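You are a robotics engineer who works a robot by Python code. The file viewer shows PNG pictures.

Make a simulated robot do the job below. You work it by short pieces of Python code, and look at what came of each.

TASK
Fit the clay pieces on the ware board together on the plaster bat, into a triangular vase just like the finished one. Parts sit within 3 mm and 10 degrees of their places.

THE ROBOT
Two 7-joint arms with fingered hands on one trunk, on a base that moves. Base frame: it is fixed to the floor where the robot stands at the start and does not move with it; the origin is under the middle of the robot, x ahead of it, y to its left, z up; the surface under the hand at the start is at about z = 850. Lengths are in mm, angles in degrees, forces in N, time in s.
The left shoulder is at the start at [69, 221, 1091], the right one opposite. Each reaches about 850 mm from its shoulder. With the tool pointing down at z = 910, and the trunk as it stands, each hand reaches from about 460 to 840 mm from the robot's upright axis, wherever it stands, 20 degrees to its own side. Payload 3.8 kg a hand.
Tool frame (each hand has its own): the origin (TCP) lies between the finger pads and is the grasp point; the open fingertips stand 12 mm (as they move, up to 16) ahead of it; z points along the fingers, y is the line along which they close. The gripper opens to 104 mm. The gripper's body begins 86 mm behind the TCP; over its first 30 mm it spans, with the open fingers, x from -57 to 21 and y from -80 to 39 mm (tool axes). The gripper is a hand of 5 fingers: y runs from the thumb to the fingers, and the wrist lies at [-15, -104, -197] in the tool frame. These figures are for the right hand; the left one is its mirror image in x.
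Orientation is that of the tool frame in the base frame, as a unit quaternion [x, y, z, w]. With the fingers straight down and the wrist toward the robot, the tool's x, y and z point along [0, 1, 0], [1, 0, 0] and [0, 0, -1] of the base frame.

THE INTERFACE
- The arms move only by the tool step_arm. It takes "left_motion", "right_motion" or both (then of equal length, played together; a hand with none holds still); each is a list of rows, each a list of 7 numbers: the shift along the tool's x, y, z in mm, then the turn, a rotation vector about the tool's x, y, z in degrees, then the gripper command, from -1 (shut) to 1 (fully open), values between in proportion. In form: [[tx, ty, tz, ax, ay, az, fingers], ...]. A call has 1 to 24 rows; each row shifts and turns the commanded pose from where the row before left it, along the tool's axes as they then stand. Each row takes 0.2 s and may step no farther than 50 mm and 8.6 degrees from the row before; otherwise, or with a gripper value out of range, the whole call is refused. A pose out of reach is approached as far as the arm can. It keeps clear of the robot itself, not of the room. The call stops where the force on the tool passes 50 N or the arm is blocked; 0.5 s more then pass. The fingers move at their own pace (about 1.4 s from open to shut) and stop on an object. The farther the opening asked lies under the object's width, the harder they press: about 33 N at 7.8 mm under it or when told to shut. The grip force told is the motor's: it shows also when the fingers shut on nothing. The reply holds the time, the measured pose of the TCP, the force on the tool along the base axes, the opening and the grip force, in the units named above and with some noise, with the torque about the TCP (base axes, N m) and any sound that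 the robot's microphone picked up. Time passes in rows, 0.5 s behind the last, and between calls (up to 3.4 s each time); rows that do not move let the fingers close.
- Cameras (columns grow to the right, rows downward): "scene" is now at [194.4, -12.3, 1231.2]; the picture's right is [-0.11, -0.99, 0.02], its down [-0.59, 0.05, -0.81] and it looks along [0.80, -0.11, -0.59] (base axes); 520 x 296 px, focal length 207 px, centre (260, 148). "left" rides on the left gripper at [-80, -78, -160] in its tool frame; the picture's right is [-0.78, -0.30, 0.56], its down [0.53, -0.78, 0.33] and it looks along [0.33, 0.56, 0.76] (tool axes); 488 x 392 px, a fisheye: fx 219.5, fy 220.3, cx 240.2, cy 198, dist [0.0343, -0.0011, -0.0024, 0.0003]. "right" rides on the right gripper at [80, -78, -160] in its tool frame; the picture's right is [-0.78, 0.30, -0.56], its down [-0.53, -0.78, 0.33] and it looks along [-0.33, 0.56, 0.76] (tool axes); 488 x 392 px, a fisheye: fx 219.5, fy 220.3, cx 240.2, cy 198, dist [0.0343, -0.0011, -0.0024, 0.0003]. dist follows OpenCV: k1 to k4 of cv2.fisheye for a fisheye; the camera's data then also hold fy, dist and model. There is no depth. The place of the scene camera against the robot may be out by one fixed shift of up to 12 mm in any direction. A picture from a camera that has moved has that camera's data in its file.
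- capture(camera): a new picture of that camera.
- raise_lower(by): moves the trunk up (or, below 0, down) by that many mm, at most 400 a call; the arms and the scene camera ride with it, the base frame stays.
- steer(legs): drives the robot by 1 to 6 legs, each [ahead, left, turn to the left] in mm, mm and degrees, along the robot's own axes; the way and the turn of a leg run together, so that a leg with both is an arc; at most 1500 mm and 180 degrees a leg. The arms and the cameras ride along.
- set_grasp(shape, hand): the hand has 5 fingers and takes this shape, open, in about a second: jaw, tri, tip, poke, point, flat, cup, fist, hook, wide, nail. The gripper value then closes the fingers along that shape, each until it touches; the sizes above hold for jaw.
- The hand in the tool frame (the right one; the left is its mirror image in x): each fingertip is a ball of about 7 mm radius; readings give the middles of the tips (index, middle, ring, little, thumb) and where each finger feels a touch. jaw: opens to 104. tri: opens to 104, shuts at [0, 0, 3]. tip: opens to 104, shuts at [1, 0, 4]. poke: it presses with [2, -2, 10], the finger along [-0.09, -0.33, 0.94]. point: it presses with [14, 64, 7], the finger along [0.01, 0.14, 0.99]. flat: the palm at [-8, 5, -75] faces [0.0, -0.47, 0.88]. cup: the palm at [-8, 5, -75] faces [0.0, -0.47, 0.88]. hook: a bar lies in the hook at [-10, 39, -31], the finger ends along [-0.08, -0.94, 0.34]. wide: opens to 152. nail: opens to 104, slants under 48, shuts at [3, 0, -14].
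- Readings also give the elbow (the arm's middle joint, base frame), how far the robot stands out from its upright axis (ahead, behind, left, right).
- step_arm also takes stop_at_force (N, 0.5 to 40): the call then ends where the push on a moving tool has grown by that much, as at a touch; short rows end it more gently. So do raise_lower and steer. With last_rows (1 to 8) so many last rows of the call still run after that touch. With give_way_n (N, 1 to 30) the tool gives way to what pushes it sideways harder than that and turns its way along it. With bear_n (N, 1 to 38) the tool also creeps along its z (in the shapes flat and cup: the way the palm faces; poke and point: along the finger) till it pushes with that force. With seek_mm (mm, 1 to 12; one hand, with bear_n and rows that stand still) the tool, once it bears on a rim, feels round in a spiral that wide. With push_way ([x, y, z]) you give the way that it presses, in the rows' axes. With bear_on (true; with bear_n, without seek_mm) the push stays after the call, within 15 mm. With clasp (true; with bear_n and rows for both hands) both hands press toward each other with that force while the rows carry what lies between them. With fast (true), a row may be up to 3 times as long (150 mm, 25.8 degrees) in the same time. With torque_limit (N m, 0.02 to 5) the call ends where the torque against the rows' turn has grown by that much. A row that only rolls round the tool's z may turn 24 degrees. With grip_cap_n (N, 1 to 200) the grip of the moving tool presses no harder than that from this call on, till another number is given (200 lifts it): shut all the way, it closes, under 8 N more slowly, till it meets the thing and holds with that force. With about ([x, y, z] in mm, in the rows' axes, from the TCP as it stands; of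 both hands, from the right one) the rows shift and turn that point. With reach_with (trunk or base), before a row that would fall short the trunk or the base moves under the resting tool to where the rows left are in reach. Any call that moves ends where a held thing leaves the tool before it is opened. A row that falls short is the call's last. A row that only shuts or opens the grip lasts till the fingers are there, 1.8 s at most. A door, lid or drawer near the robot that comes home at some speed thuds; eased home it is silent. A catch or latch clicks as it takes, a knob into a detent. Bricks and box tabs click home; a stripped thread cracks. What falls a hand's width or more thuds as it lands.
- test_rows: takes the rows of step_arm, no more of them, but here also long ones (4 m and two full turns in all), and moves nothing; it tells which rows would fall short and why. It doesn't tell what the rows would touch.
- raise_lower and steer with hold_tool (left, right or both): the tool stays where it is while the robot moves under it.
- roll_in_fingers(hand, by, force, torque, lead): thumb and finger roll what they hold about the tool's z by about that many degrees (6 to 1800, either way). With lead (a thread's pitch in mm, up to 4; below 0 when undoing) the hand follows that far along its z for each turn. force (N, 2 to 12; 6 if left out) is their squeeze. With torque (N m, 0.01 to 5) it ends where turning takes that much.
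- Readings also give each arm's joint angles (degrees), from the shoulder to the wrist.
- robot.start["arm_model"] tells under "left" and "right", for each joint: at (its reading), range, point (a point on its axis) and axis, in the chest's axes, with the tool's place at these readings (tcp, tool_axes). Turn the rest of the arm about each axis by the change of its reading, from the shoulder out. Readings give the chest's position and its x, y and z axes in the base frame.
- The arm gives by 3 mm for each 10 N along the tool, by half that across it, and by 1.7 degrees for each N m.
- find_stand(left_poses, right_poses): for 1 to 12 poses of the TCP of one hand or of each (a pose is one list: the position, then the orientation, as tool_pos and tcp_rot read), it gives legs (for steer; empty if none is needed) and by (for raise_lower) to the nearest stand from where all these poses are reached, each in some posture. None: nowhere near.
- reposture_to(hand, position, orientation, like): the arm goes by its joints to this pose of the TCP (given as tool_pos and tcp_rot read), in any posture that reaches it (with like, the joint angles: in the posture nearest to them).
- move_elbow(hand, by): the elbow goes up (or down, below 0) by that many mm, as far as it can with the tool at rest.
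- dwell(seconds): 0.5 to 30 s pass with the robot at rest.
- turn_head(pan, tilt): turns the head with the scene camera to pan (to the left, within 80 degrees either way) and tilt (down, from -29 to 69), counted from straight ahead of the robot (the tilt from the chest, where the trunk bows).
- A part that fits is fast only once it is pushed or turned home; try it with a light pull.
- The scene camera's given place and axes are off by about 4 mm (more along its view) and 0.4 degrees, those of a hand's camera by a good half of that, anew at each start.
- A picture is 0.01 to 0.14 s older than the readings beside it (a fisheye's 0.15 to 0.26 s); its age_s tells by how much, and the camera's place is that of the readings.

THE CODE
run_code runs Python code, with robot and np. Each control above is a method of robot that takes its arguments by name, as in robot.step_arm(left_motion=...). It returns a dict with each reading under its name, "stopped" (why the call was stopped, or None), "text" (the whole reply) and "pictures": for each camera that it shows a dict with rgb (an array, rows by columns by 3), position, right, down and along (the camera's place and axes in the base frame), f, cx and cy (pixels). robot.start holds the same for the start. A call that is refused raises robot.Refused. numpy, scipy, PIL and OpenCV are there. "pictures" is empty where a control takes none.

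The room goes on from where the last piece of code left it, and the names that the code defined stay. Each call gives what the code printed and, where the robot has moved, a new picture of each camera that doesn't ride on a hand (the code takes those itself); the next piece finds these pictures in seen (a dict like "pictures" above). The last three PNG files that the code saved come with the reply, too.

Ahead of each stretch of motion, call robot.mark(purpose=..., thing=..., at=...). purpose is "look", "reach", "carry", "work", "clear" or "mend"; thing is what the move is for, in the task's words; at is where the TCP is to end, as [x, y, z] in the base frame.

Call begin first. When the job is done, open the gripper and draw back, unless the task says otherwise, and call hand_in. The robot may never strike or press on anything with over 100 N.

Request:
begin()

```text
The code runs in /workdir/runs/start0.
clock: 0.0
left_tool_pos: [562.6, 182.6, 1096.4]
left_tcp_rot: [0.707, 0.707, 0.0, 0.0]
left_force: [-0.5, 0.3, -0.5]
left_ft_torque: [-0.04, 0.03, 0.01]
left_gripper_width: 103.6
left_finger_force: 0.0
left_shape: jaw
left_fingertips: [[-5.8, 57.3, 2.6], [10.8, 58.8, 4.1], [27.4, 60.6, 0.1], [42.5, 57.0, -18.9], [-0.1, -59.0, 2.1]]
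left_joint angles: [86.0, 32.0, -32.0, 101.0, 48.1, -114.3, 36.6]
left_elbow: [322.3, 364.7, 1046.1]
right_tool_pos: [434.6, -241.0, 1139.0]
right_tcp_rot: [0.708, 0.707, 0.0, 0.0]
right_force: [0.1, -0.1, -0.4]
right_ft_torque: [0.01, -0.05, -0.03]
right_gripper_width: 104.1
right_finger_force: 0.0
right_shape: jaw
right_fingertips: [[6.6, 58.0, 3.0], [-11.3, 58.3, 3.8], [-27.2, 59.2, 0.0], [-43.8, 57.3, -19.2], [0.4, -58.3, 2.2]]
right_joint angles: [96.0, 58.6, -33.9, 120.4, -100.3, 115.1, -131.1]
right_elbow: [234.1, -459.4, 1099.2]
trunk travel left (down, up): [-175.0, 281.0]
robot x, y, heading: [1.4, -0.5, 0.1]
stands out: [640.0, 316.0, 441.0, 541.0]
chest position: [30.3, -0.6, 1099.2]
chest axes: [[0.9785, 0.0, -0.2062], [0.0, 1.0, 0.0], [0.2062, 0.0, 0.9785]]
head pan, tilt: [-6.7, 24.4]
at 0 s; pictures: scene
```

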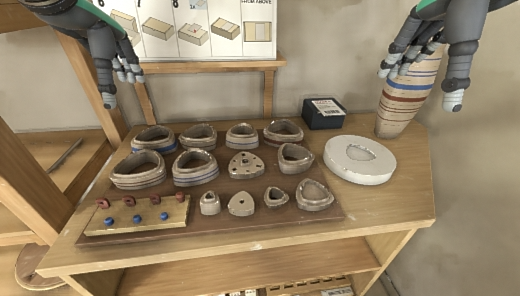

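```python
from PIL import Image
import cv2, os
print(os.getcwd())
print(robot.start.keys())
print(robot.start['text'])
print(robot.start['arm_model'])
P={}
for c in ['scene','left','right']:
    r=robot.capture(camera=c)
    p=r['pictures'][c]
    P[c]=p
    print(c,{k:v for k,v in p.items() if k!='rgb'}, p['rgb'].shape)
    im=Image.fromarray(p['rgb'])
    im.resize((im.width*3,im.height*3),Image.LANCZOS).save(f'{c}0.png')
```

```text
/workdir/runs/start0
dict_keys(['stopped', 'text', 'clock', 'left_tool_pos', 'left_tcp_rot', 'left_force', 'left_ft_torque', 'left_gripper_width', 'left_finger_force', 'left_shape', 'left_fingertips', 'left_joint angles', 'left_elbow', 'right_tool_pos', 'right_tcp_rot', 'right_force', 'right_ft_torque', 'right_gripper_width', 'right_finger_force', 'right_shape', 'right_fingertips', 'right_joint angles', 'right_elbow', 'trunk travel left (down, up)', 'robot x, y, heading', 'stands out', 'chest position', 'chest axes', 'head pan, tilt', 'pictures', 'arm_model'])
clock: 0.0
left_tool_pos: [562.6, 182.6, 1096.4]
left_tcp_rot: [0.707, 0.707, 0.0, 0.0]
left_force: [-0.5, 0.3, -0.5]
left_ft_torque: [-0.04, 0.03, 0.01]
left_gripper_width: 103.6
left_finger_force: 0.0
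left_shape: jaw
left_fingertips: [[-5.8, 57.3, 2.6], [10.8, 58.8, 4.1], [27.4, 60.6, 0.1], [42.5, 57.0, -18.9], [-0.1, -59.0, 2.1]]
left_joint angles: [86.0, 32.0, -32.0, 101.0, 48.1, -114.3, 36.6]
left_elbow: [322.3, 364.7, 1046.1]
right_tool_pos: [434.6, -241.0, 1139.0]
right_tcp_rot: [0.708, 0.707, 0.0, 0.0]
right_force: [0.1, -0.1, -0.4]
right_ft_torque: [0.01, -0.05, -0.03]
right_gripper_width: 104.1
right_finger_force: 0.0
right_shape: jaw
right_fingertips: [[6.6, 58.0, 3.0], [-11.3, 58.3, 3.8], [-27.2, 59.2, 0.0], [-43.8, 57.3, -19.2], [0.4, -58.3, 2.2]]
right_joint angles: [96.0, 58.6, -33.9, 120.4, -100.3, 115.1, -131.1]
right_elbow: [234.1, -459.4, 1099.2]
trunk travel left (down, up): [-175.0, 281.0]
robot x, y, heading: [1.4, -0.5, 0.1]
stands out: [640.0, 316.0, 441.0, 541.0]
chest position: [30.3, -0.6, 1099.2]
chest axes: [[0.9785, 0.0, -0.2062], [0.0, 1.0, 0.0], [0.2062, 0.0, 0.9785]]
head pan, tilt: [-6.7, 24.4]
{'left': {'at': [86.0, 31.98, -32.01, 101.04, 48.08, -114.33, 36.56], 'range': [[-66.0, 170.0], [-23.0, 147.0], [-147.0, 147.0], [2.0, 144.0], [-164.0, 164.0], [-115.0, 115.0], [-172.0, 172.0]], 'point': [[39.6, 152.1, 0.2], [39.6, 221.1, 0.2], [113.8, 267.5, -5.0], [296.7, 362.5, 7.4], [341.2, 318.4, 96.7], [379.2, 197.3, 280.1], [420.7, 197.3, 244.0]], 'axis': [[0.0, -1.0, 0.0], [0.0695, 0.0, 0.9976], [-0.8462, -0.5297, 0.059], [0.4112, -0.7193, -0.56], [-0.1707, 0.5427, -0.8224], [-0.3916, -0.8033, -0.4488], [-0.7535, 0.0001, 0.6574]], 'slides': [False, False, False, False, False, False, False], 'tcp': [522.1, 182.3, 108.6], 'tool_axes': [[0.0, 1.0, -0.0001], [0.9785, 0.0, 0.2062], [0.2062, -0.0001, -0.9785]]}, 'right': {'at': [95.97, 58.64, -33.92, 120.44, -100.3, 115.07, -131.06], 'range': [[-66.0, 170.0], [-23.0, 147.0], [-147.0, 147.0], [2.0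, 144.0], [-164.0, 164.0], [-115.0, 115.0], [-172.0, 172.0]], 'point': [[39.6, -152.1, 0.2], [39.6, -221.1, 0.2], [85.0, -295.9, 5.0], [202.2, -461.8, 41.9], [228.8, -407.6, 132.7], [244.8, -255.2, 294.8], [286.2, -255.2, 258.7]], 'axis': [[0.0, -1.0, 0.0], [0.1043, 0.0, -0.9945], [0.5176, -0.8539, 0.0543], [-0.7629, -0.4319, 0.4811], [0.0717, 0.6831, 0.7268], [-0.4957, 0.6567, -0.5683], [0.7536, 0.0, -0.6574]], 'slides': [False, False, False, False, False, False, False], 'tcp': [387.6, -240.2, 123.4], 'tool_axes': [[0.0, 1.0, -0.0001], [0.9785, 0.0, 0.2062], [0.2062, -0.0001, -0.9785]]}}
scene {'position': array([ 194.4,  -12.3, 1231.2]), 'right': array([-0.1145, -0.9931,  0.0241]), 'down': array([-0.5888,  0.0483, -0.8068]), 'along': array([ 0.8001, -0.1066, -0.5903]), 'f': 206.9, 'cx': 260.0, 'cy': 148.0, 'age_s': 0.022} (296, 520, 3)
left {'position': array([ 485.2,  102.4, 1257. ]), 'right': array([-0.296 , -0.7762, -0.5567]), 'down': array([-0.7763,  0.5351, -0.3331]), 'along': array([ 0.5564,  0.3336, -0.7609]), 'f': 219.5, 'cx': 240.2, 'cy': 198.0, 'fy': 220.3, 'dist': array([ 0.0343, -0.0011, -0.0024,  0.0003]), 'model': 'fisheye', 'age_s': 0.184} (392, 488, 3)
right {'position': array([ 357.2, -160.2, 1297.8]), 'right': array([ 0.2957, -0.7763,  0.5567]), 'down': array([-0.7772, -0.5344, -0.3322]), 'along': array([ 0.5554, -0.3345, -0.7614]), 'f': 219.5, 'cx': 240.2, 'cy': 198.0, 'fy': 220.3, 'dist': array([ 0.0343, -0.0011, -0.0024,  0.0003]), 'model': 'fisheye', 'age_s': 0.218} (392, 488, 3)
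at 0 s; pictures: scene0.png, left0.png, right0.png
```

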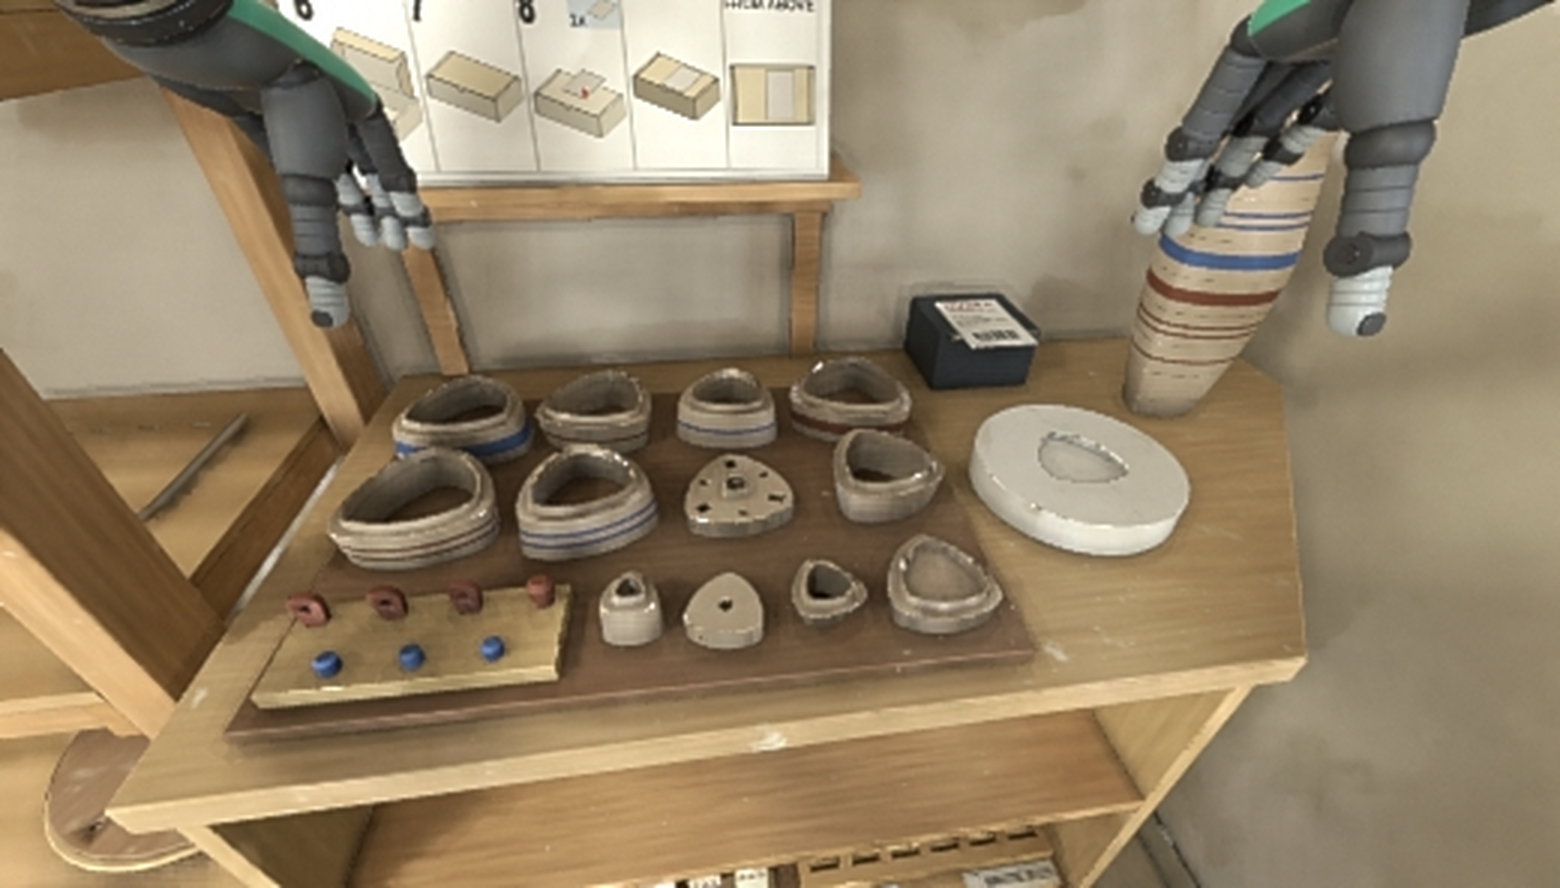

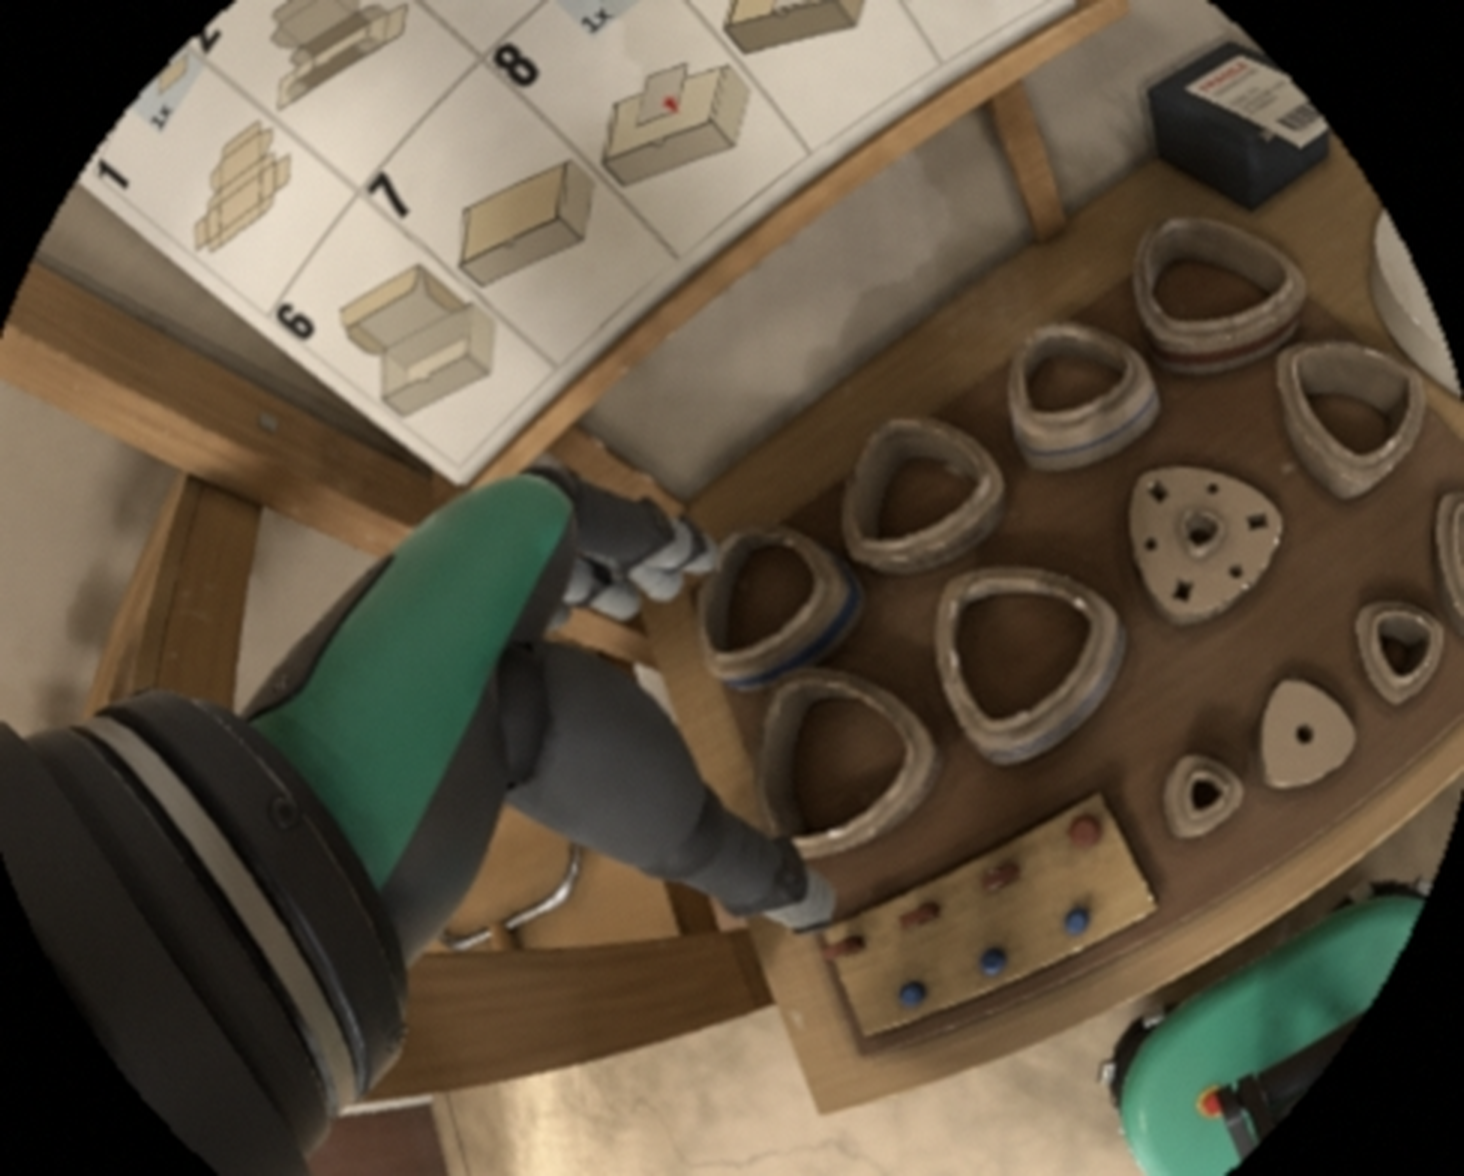

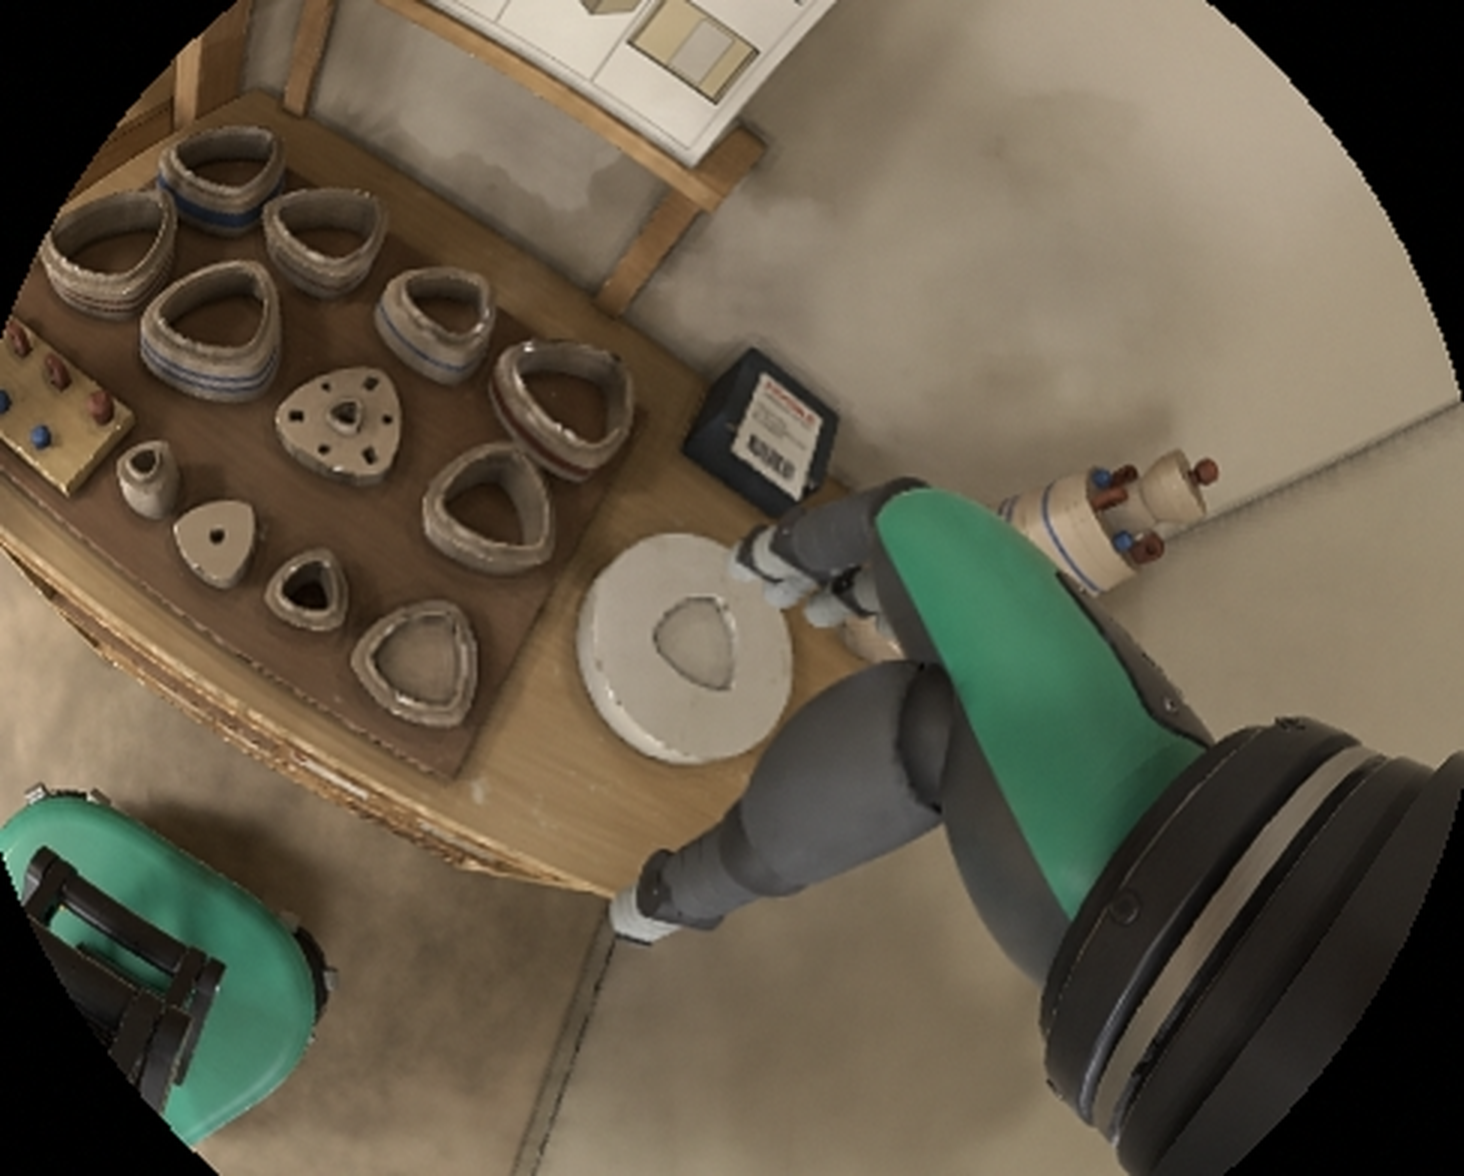

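```python
import pickle, time
from scipy.spatial.transform import Rotation as Rot
def grab(c,n=8):
    ims=[];ps=[]
    for i in range(n):
        r=robot.capture(camera=c); p=r['pictures'][c]; ims.append(p['rgb'].astype(np.float32)); ps.append(p)
    q=dict(ps[-1]); q['rgb']=np.mean(ims,0); q['ims']=ims
    for k in ['position','right','down','along']:
        q[k]=np.mean([p[k] for p in ps],0)
    q['name']=c
    return q
def Rm(p):
    R=np.array([p['right'],p['down'],p['along']],float)
    u,s,vt=np.linalg.svd(R); return u@vt
def proj(p,X):
    X=np.asarray(X,float); c=(X-p['position'])@Rm(p).T
    if p.get('model')=='fisheye':
        r=np.hypot(c[...,0],c[...,1])+1e-12; th=np.arctan2(r,c[...,2]); k=p['dist']
        td=th*(1+k[0]*th**2+k[1]*th**4+k[2]*th**6+k[3]*th**8)
        return np.stack([p['f']*td*c[...,0]/r+p['cx'],p['fy']*td*c[...,1]/r+p['cy']],-1)
    return np.stack([p['f']*c[...,0]/c[...,2]+p['cx'],p['f']*c[...,1]/c[...,2]+p['cy']],-1)
def ray(p,uv):
    uv=np.asarray(uv,float)
    if p.get('model')=='fisheye':
        x=(uv[...,0]-p['cx'])/p['f']; y=(uv[...,1]-p['cy'])/p['fy']; td=np.hypot(x,y)+1e-12; th=td.copy(); k=p['dist']
        for i in range(20): th=td/(1+k[0]*th**2+k[1]*th**4+k[2]*th**6+k[3]*th**8)
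        c=np.stack([np.sin(th)*x/td,np.sin(th)*y/td,np.cos(th)],-1)
    else:
        c=np.stack([(uv[...,0]-p['cx'])/p['f'],(uv[...,1]-p['cy'])/p['f'],np.ones_like(uv[...,0])],-1); c/=np.linalg.norm(c,axis=-1,keepdims=True)
    return c@Rm(p)
def onz(p,uv,z):
    d=ray(p,uv); t=(z-p['position'][2])/d[...,2]; return p['position']+d*t[...,None]
def tri(obs):
    A=np.zeros((3,3));b=np.zeros(3)
    for p,uv in obs:
        d=ray(p,uv);M=np.eye(3)-np.outer(d,d);A+=M;b+=M@p['position']
    X=np.linalg.solve(A,b); return X,[np.round(proj(p,X)-uv,2) for p,uv in obs]
def crop(p,x0,y0,x1,y1,s,name=None,gain=1.0,grid=10):
    im=np.clip(p['rgb'][y0:y1,x0:x1].astype(np.float32)*gain,0,255)
    im=np.clip(cv2.resize(im,None,fx=s,fy=s,interpolation=cv2.INTER_CUBIC),0,255).astype(np.uint8).copy()
    if grid:
        for x in range((x0+grid-1)//grid*grid,x1,grid):
            X=int((x-x0+.5)*s); cv2.line(im,(X,0),(X,8),(255,255,0),1); cv2.putText(im,str(x),(X-12,20),0,0.4,(255,255,0),1)
        for y in range((y0+grid-1)//grid*grid,y1,grid):
            Y=int((y-y0+.5)*s); cv2.line(im,(0,Y),(8,Y),(255,255,0),1); cv2.putText(im,str(y),(10,Y+4),0,0.4,(255,255,0),1)
    if name: Image.fromarray(im).save(name)
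    return im
V={}
for c in ['scene','left','right']:
    V[c+'0']=grab(c,12)
    print(c,np.std(V[c+'0']['ims'],0).mean())
print(robot.capture(camera='scene')['text'])
crop(V['scene0'],80,110,250,250,9,'a.png',1.1)
crop(V['scene0'],200,110,410,230,8,'b.png',1.1)
crop(V['right0'],320,135,420,215,14,'c.png',1.1)
```

```text
scene 0.75896096
left 3.6298664
right 6.236285
taken
at 0 s; pictures: a.png, b.png, c.png
```

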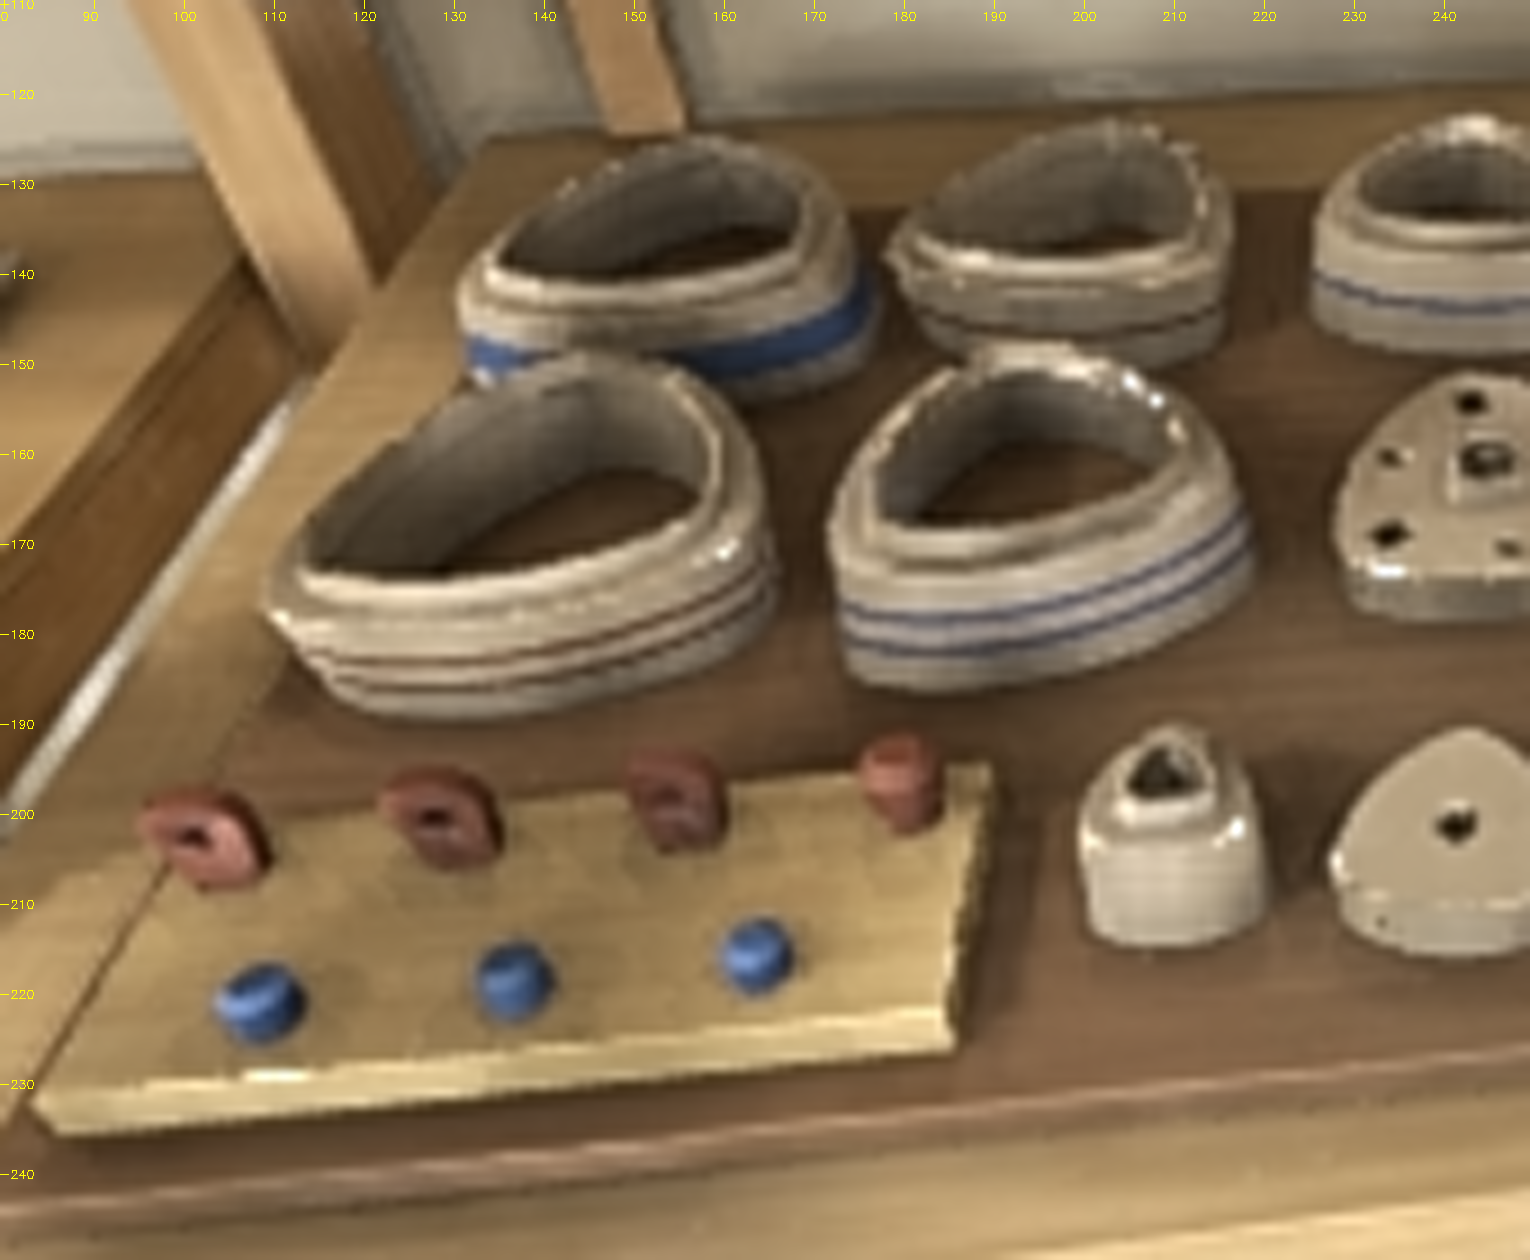

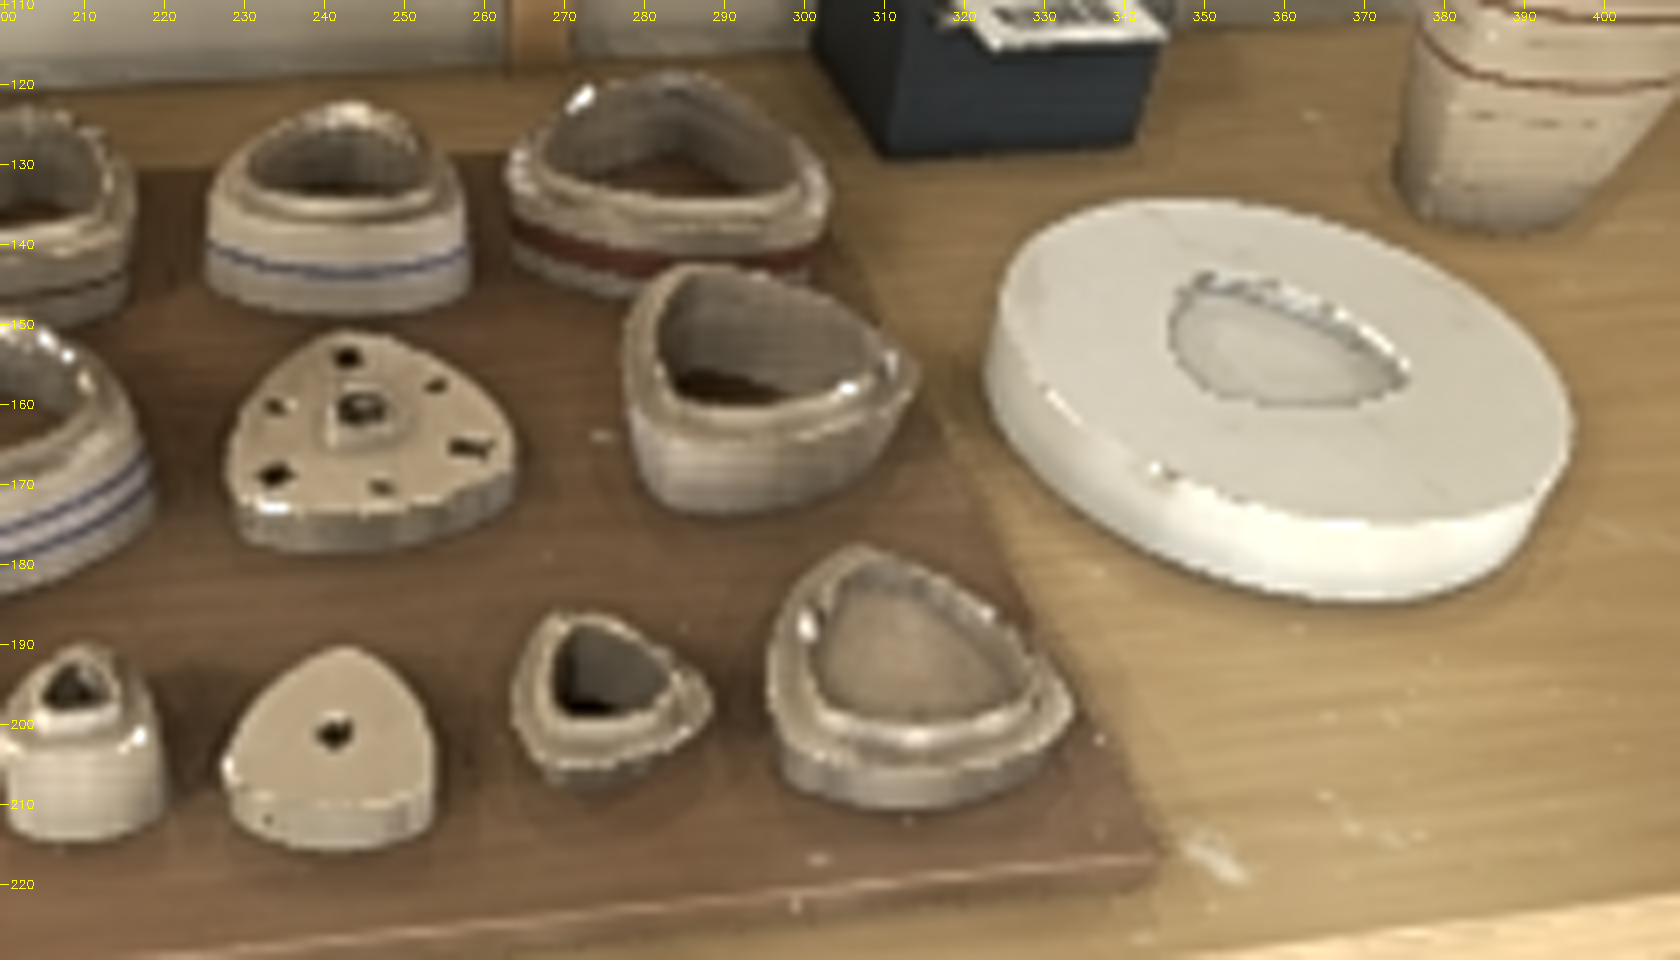

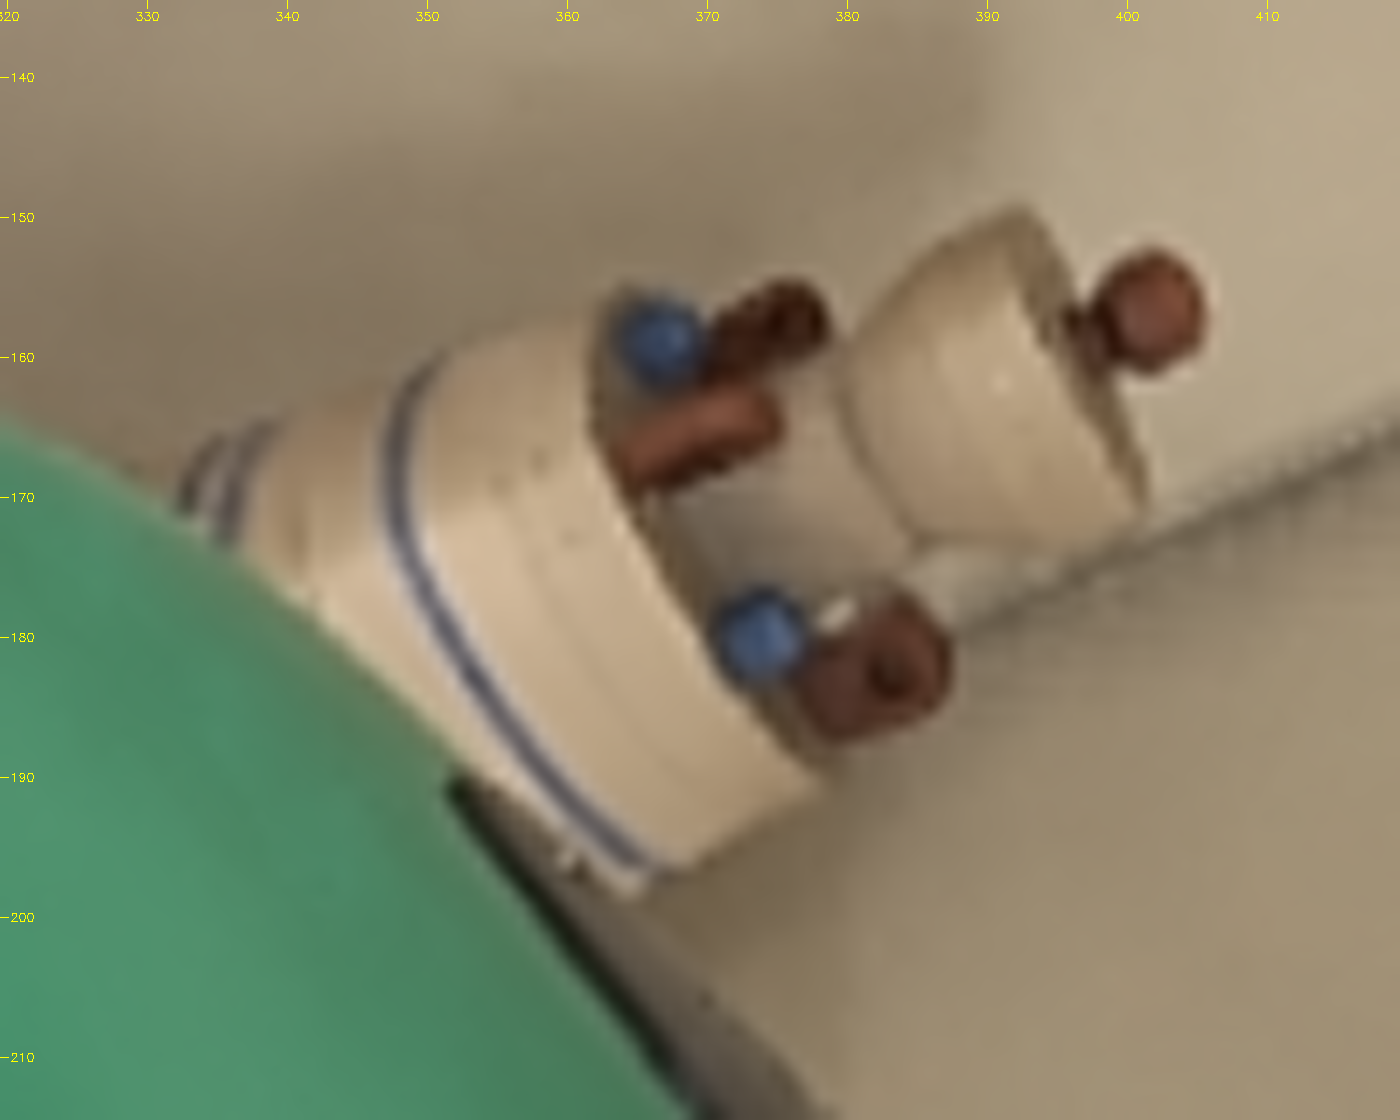

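```python
crop(V['left0'],225,65,488,355,5,'a.png',1.5)
crop(V['right0'],0,35,170,220,8,'b.png',1.5)
crop(V['right0'],80,100,290,265,7,'c.png',1.3)
print([round(float(i.mean()),1) for i in V['right0']['ims']])
```

```text
[89.0, 90.9, 95.5, 90.1, 101.1, 82.0, 104.0, 96.9, 90.8, 84.8, 87.2, 89.9]
at 0 s; pictures: a.png, b.png, c.png
```

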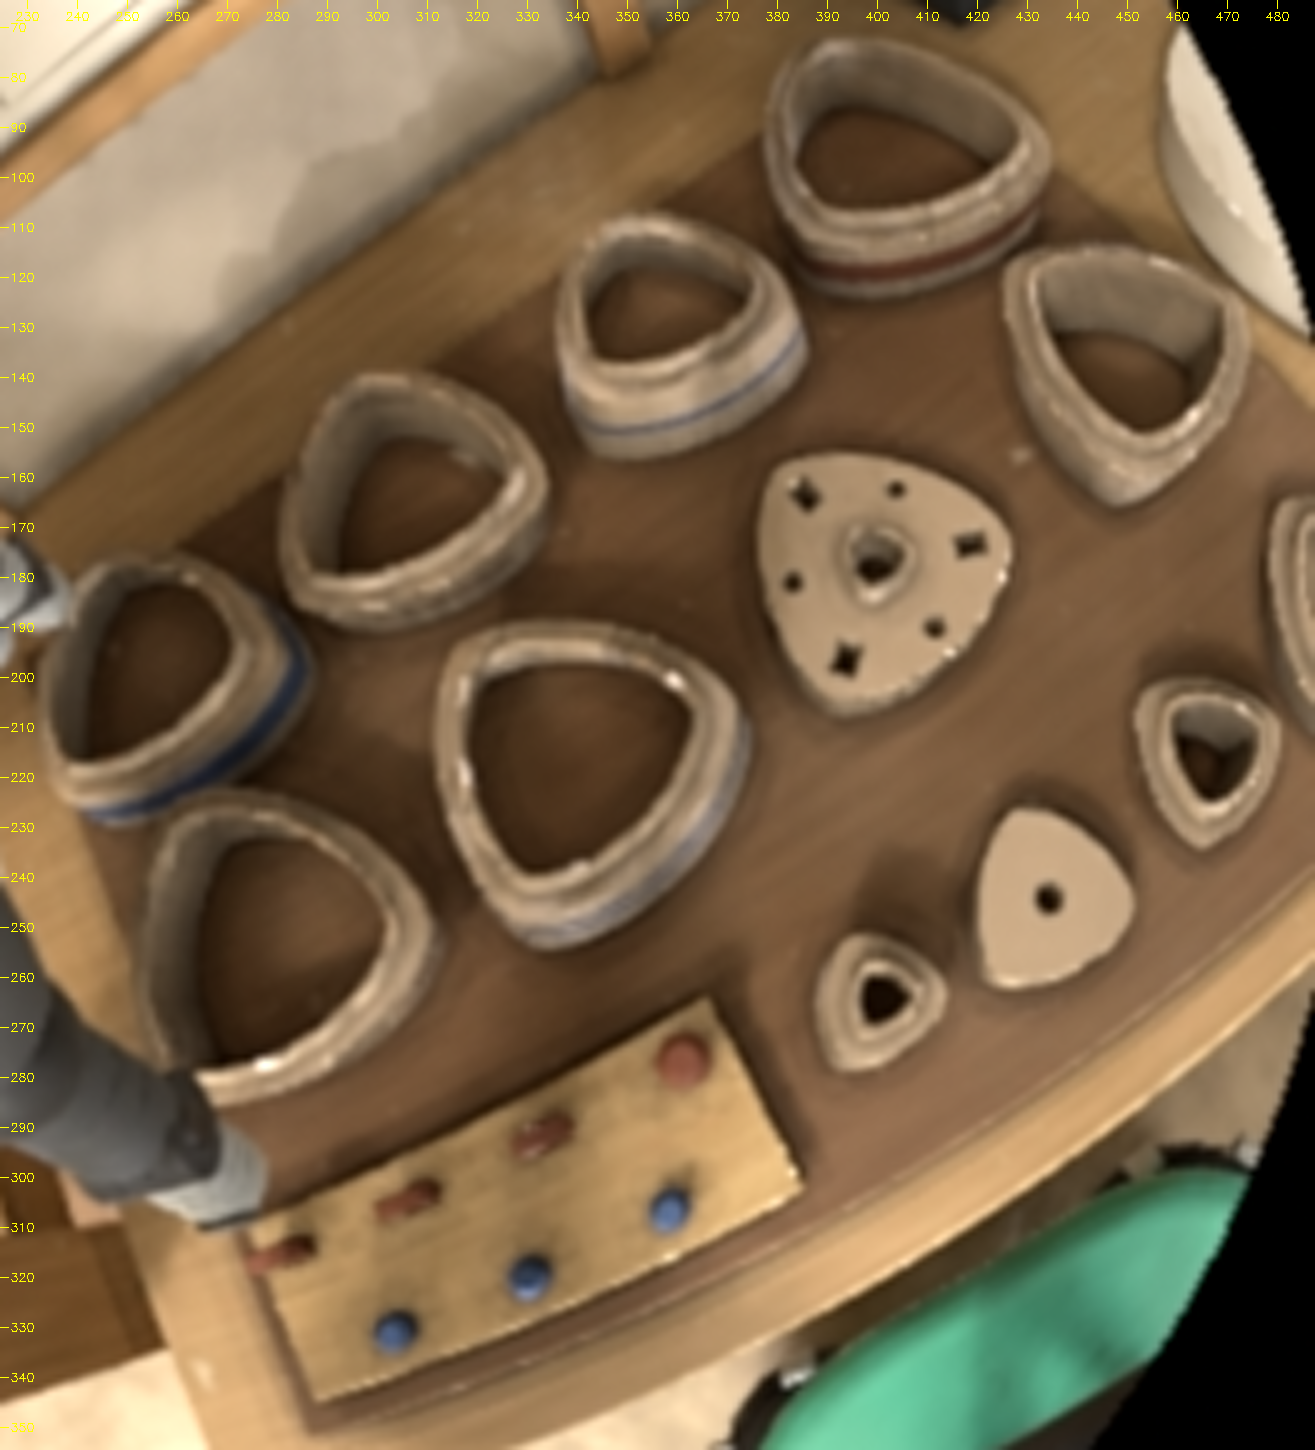

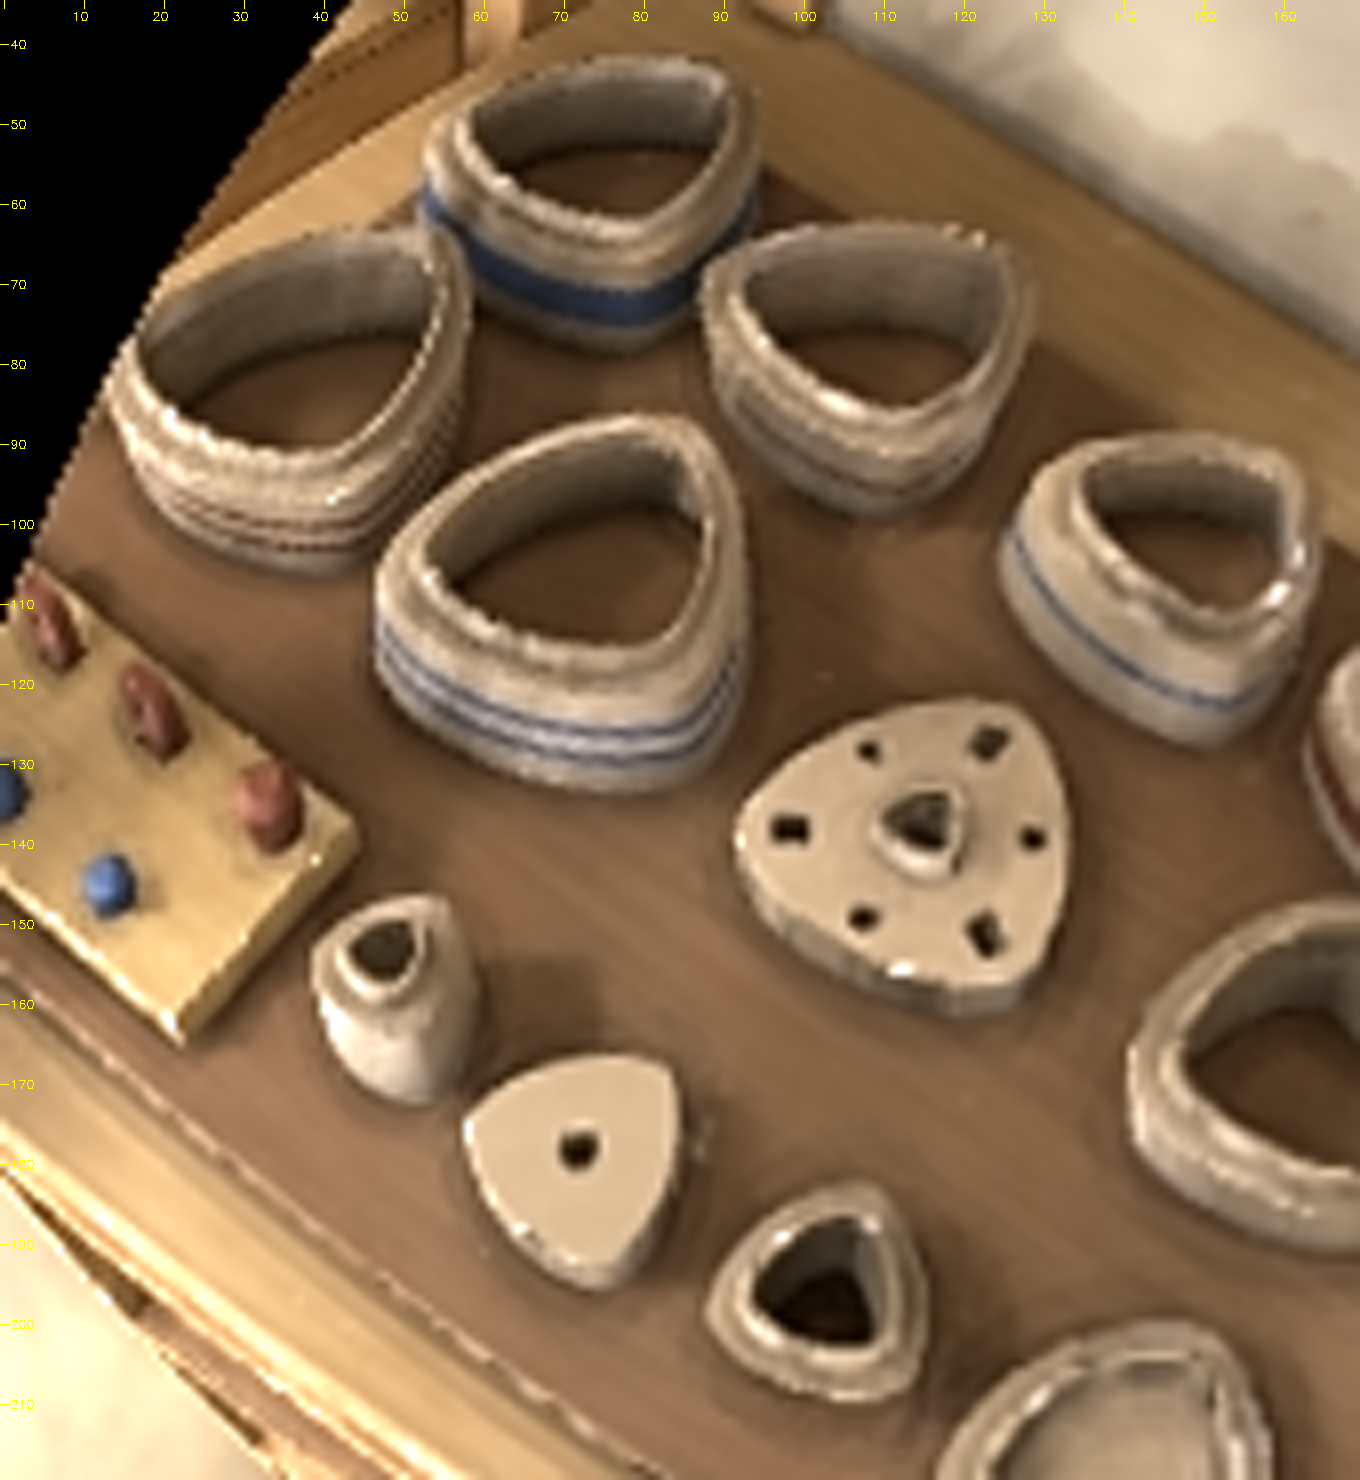

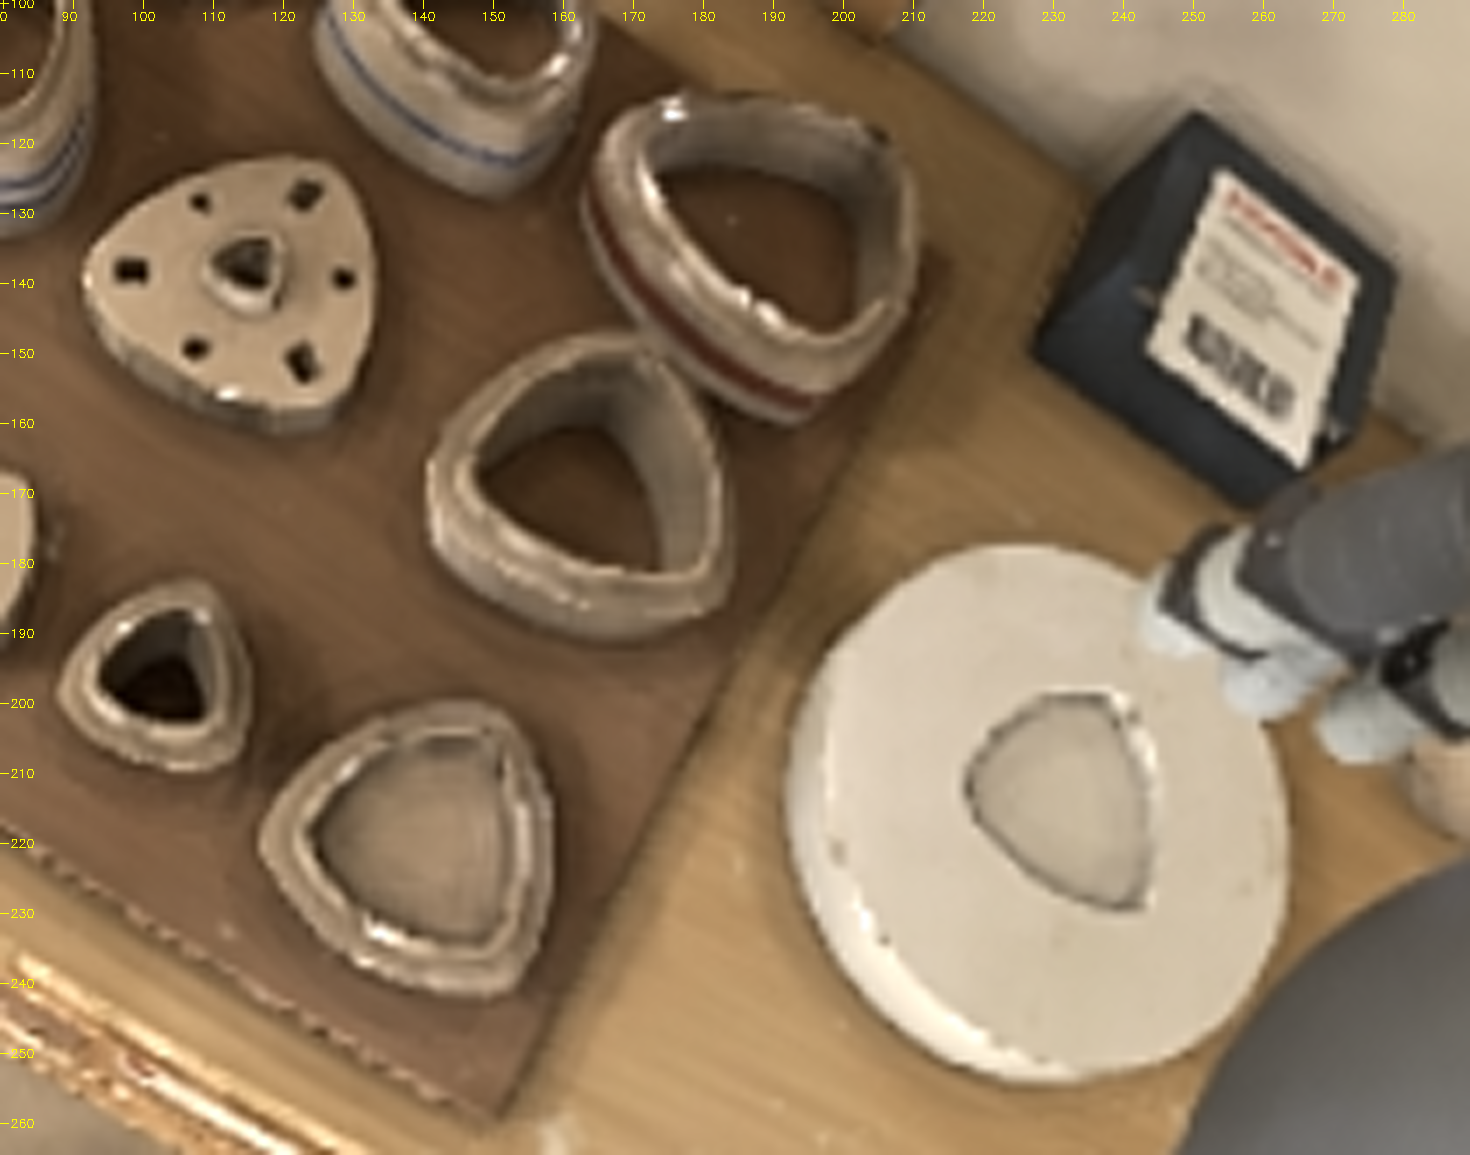

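```python
def blob(p,uv,r=3.5,mode='dark'):
    im=p['rgb']; u,v=uv
    if mode=='dark': g=-im.mean(2)
    elif mode=='blue': g=(im[...,2]-im[...,0])/(im.sum(2)+30)
    elif mode=='red': g=(im[...,0]-im[...,1])/(im.sum(2)+30)
    for it in range(4):
        s=8; n=int(r*s); 
        xs=u+np.arange(-n,n+1)/s; ys=v+np.arange(-n,n+1)/s
        X,Y=np.meshgrid(xs,ys)
        G=cv2.remap(g.astype(np.float32),X.astype(np.float32),Y.astype(np.float32),cv2.INTER_CUBIC)
        R=np.hypot(X-u,Y-v); bg=np.median(G[(R>r-0.8)&(R<r)]); pk=G[R<r].max()
        w=np.clip((G-bg)/(pk-bg)-0.3,0,0.4)*(R<r)
        u=(w*X).sum()/w.sum(); v=(w*Y).sum()/w.sum()
    return np.array([u,v])
S,L,R_=V['scene0'],V['left0'],V['right0']
F={'sl0':[(242.5,153.8),(385,163.3),(122.8,126.8)],'sb0':[(253.5,157.3),(403.3,162),(128.2,138.8)],
'sl1':[(257.7,165.0),(418.2,173),(122.3,151)],'sb1':[(246.8,170),(411,189.6),(107,148.8)],
'sl2':[(233.3,168.5),(393.2,196.3),(97.8,137.8)],'sb2':[(233.5,160),(382.7,180.5),(107.7,127.8)],
'lid':[(241,201),(434,244),(71.5,177.8)],'b0':[(163.3,215.3),(358,306),(12.7,144.6)],'b1':[(136.3,218.2),(330.2,319.5),None],'b2':[(108,220.5),(303.3,330.6),None],
'knob':[(179.3,196),(361,276),(32.5,134.5)]}
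OBS={}
for k,l in F.items():
    m='blue' if k[0]=='b' else 'red' if k=='knob' else 'dark'
    o=[(p,blob(p,uv,r={'blue':7.5,'red':8,'dark':4.5 if k[1]!='b' else 3.5}[m],mode=m)) for p,uv in zip([S,L,R_],l) if uv is not None]
    OBS[k]=o
    X,e=tri(o); print(k,X.round(1),e, tri(o[1:])[0].round(1) if len(o)==3 else '')
```

```text
sl0 [637.5 -20.6 889.6] [array([-1.2 ,  1.93]), array([ 2.16, -1.75]), array([ 0.58, -1.92])] [641.4 -18.8 877.6]
sb0 [619.5 -51.2 891.1] [array([-2.96,  2.28]), array([ 3.53, -2.7 ]), array([ 1.38, -1.51])] [623.6 -47.7 877.7]
sl1 [589.5 -57.5 882.3] [array([-1.53,  0.76]), array([ 1.53, -0.59]), array([ 1.05, -0.43])] [590.4 -55.6 878.4]
sb1 [574.3 -28.7 879.3] [array([-1.68,  0.51]), array([ 1.49, -0.46]), array([ 1.1 , -0.13])] [575.  -26.5 876.7]
sl2 [582.8   3.9 881.6] [array([-1.58,  0.81]), array([ 1.66, -0.79]), array([ 0.92, -0.54])] [583.8   6.2 876.9]
sb2 [615.7   8.  883.7] [array([2.09, 0.88]), array([-0.51,  0.72]), array([-0.72, -2.18])] [617.4   5.3 877.4]
lid [480.2 -10.  881. ] [array([-2.11,  1.  ]), array([ 1.98, -0.9 ]), array([ 1.1 , -0.48])] [480.2  -7.5 876.4]
b0 [458.4 141.7 883.2] [array([-2.46,  0.76]), array([ 1.93, -0.72]), array([ 0.94, -0.49])] [458.  145.6 878.7]
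b1 [459.  191.6 881.2] [array([-2.38,  0.47]), array([ 1.76, -1.7 ])] 
b2 [459.  241.9 881.1] [array([-2.4 ,  0.32]), array([ 1.63, -1.45])] 
knob [500.7 116.4 889.8] [array([-1.73,  1.05]), array([ 1.9, -1.3]), array([ 0.4 , -0.86])] [500.9 120.1 883.2]
at 0 s; pictures: none, as the robot has not moved
```

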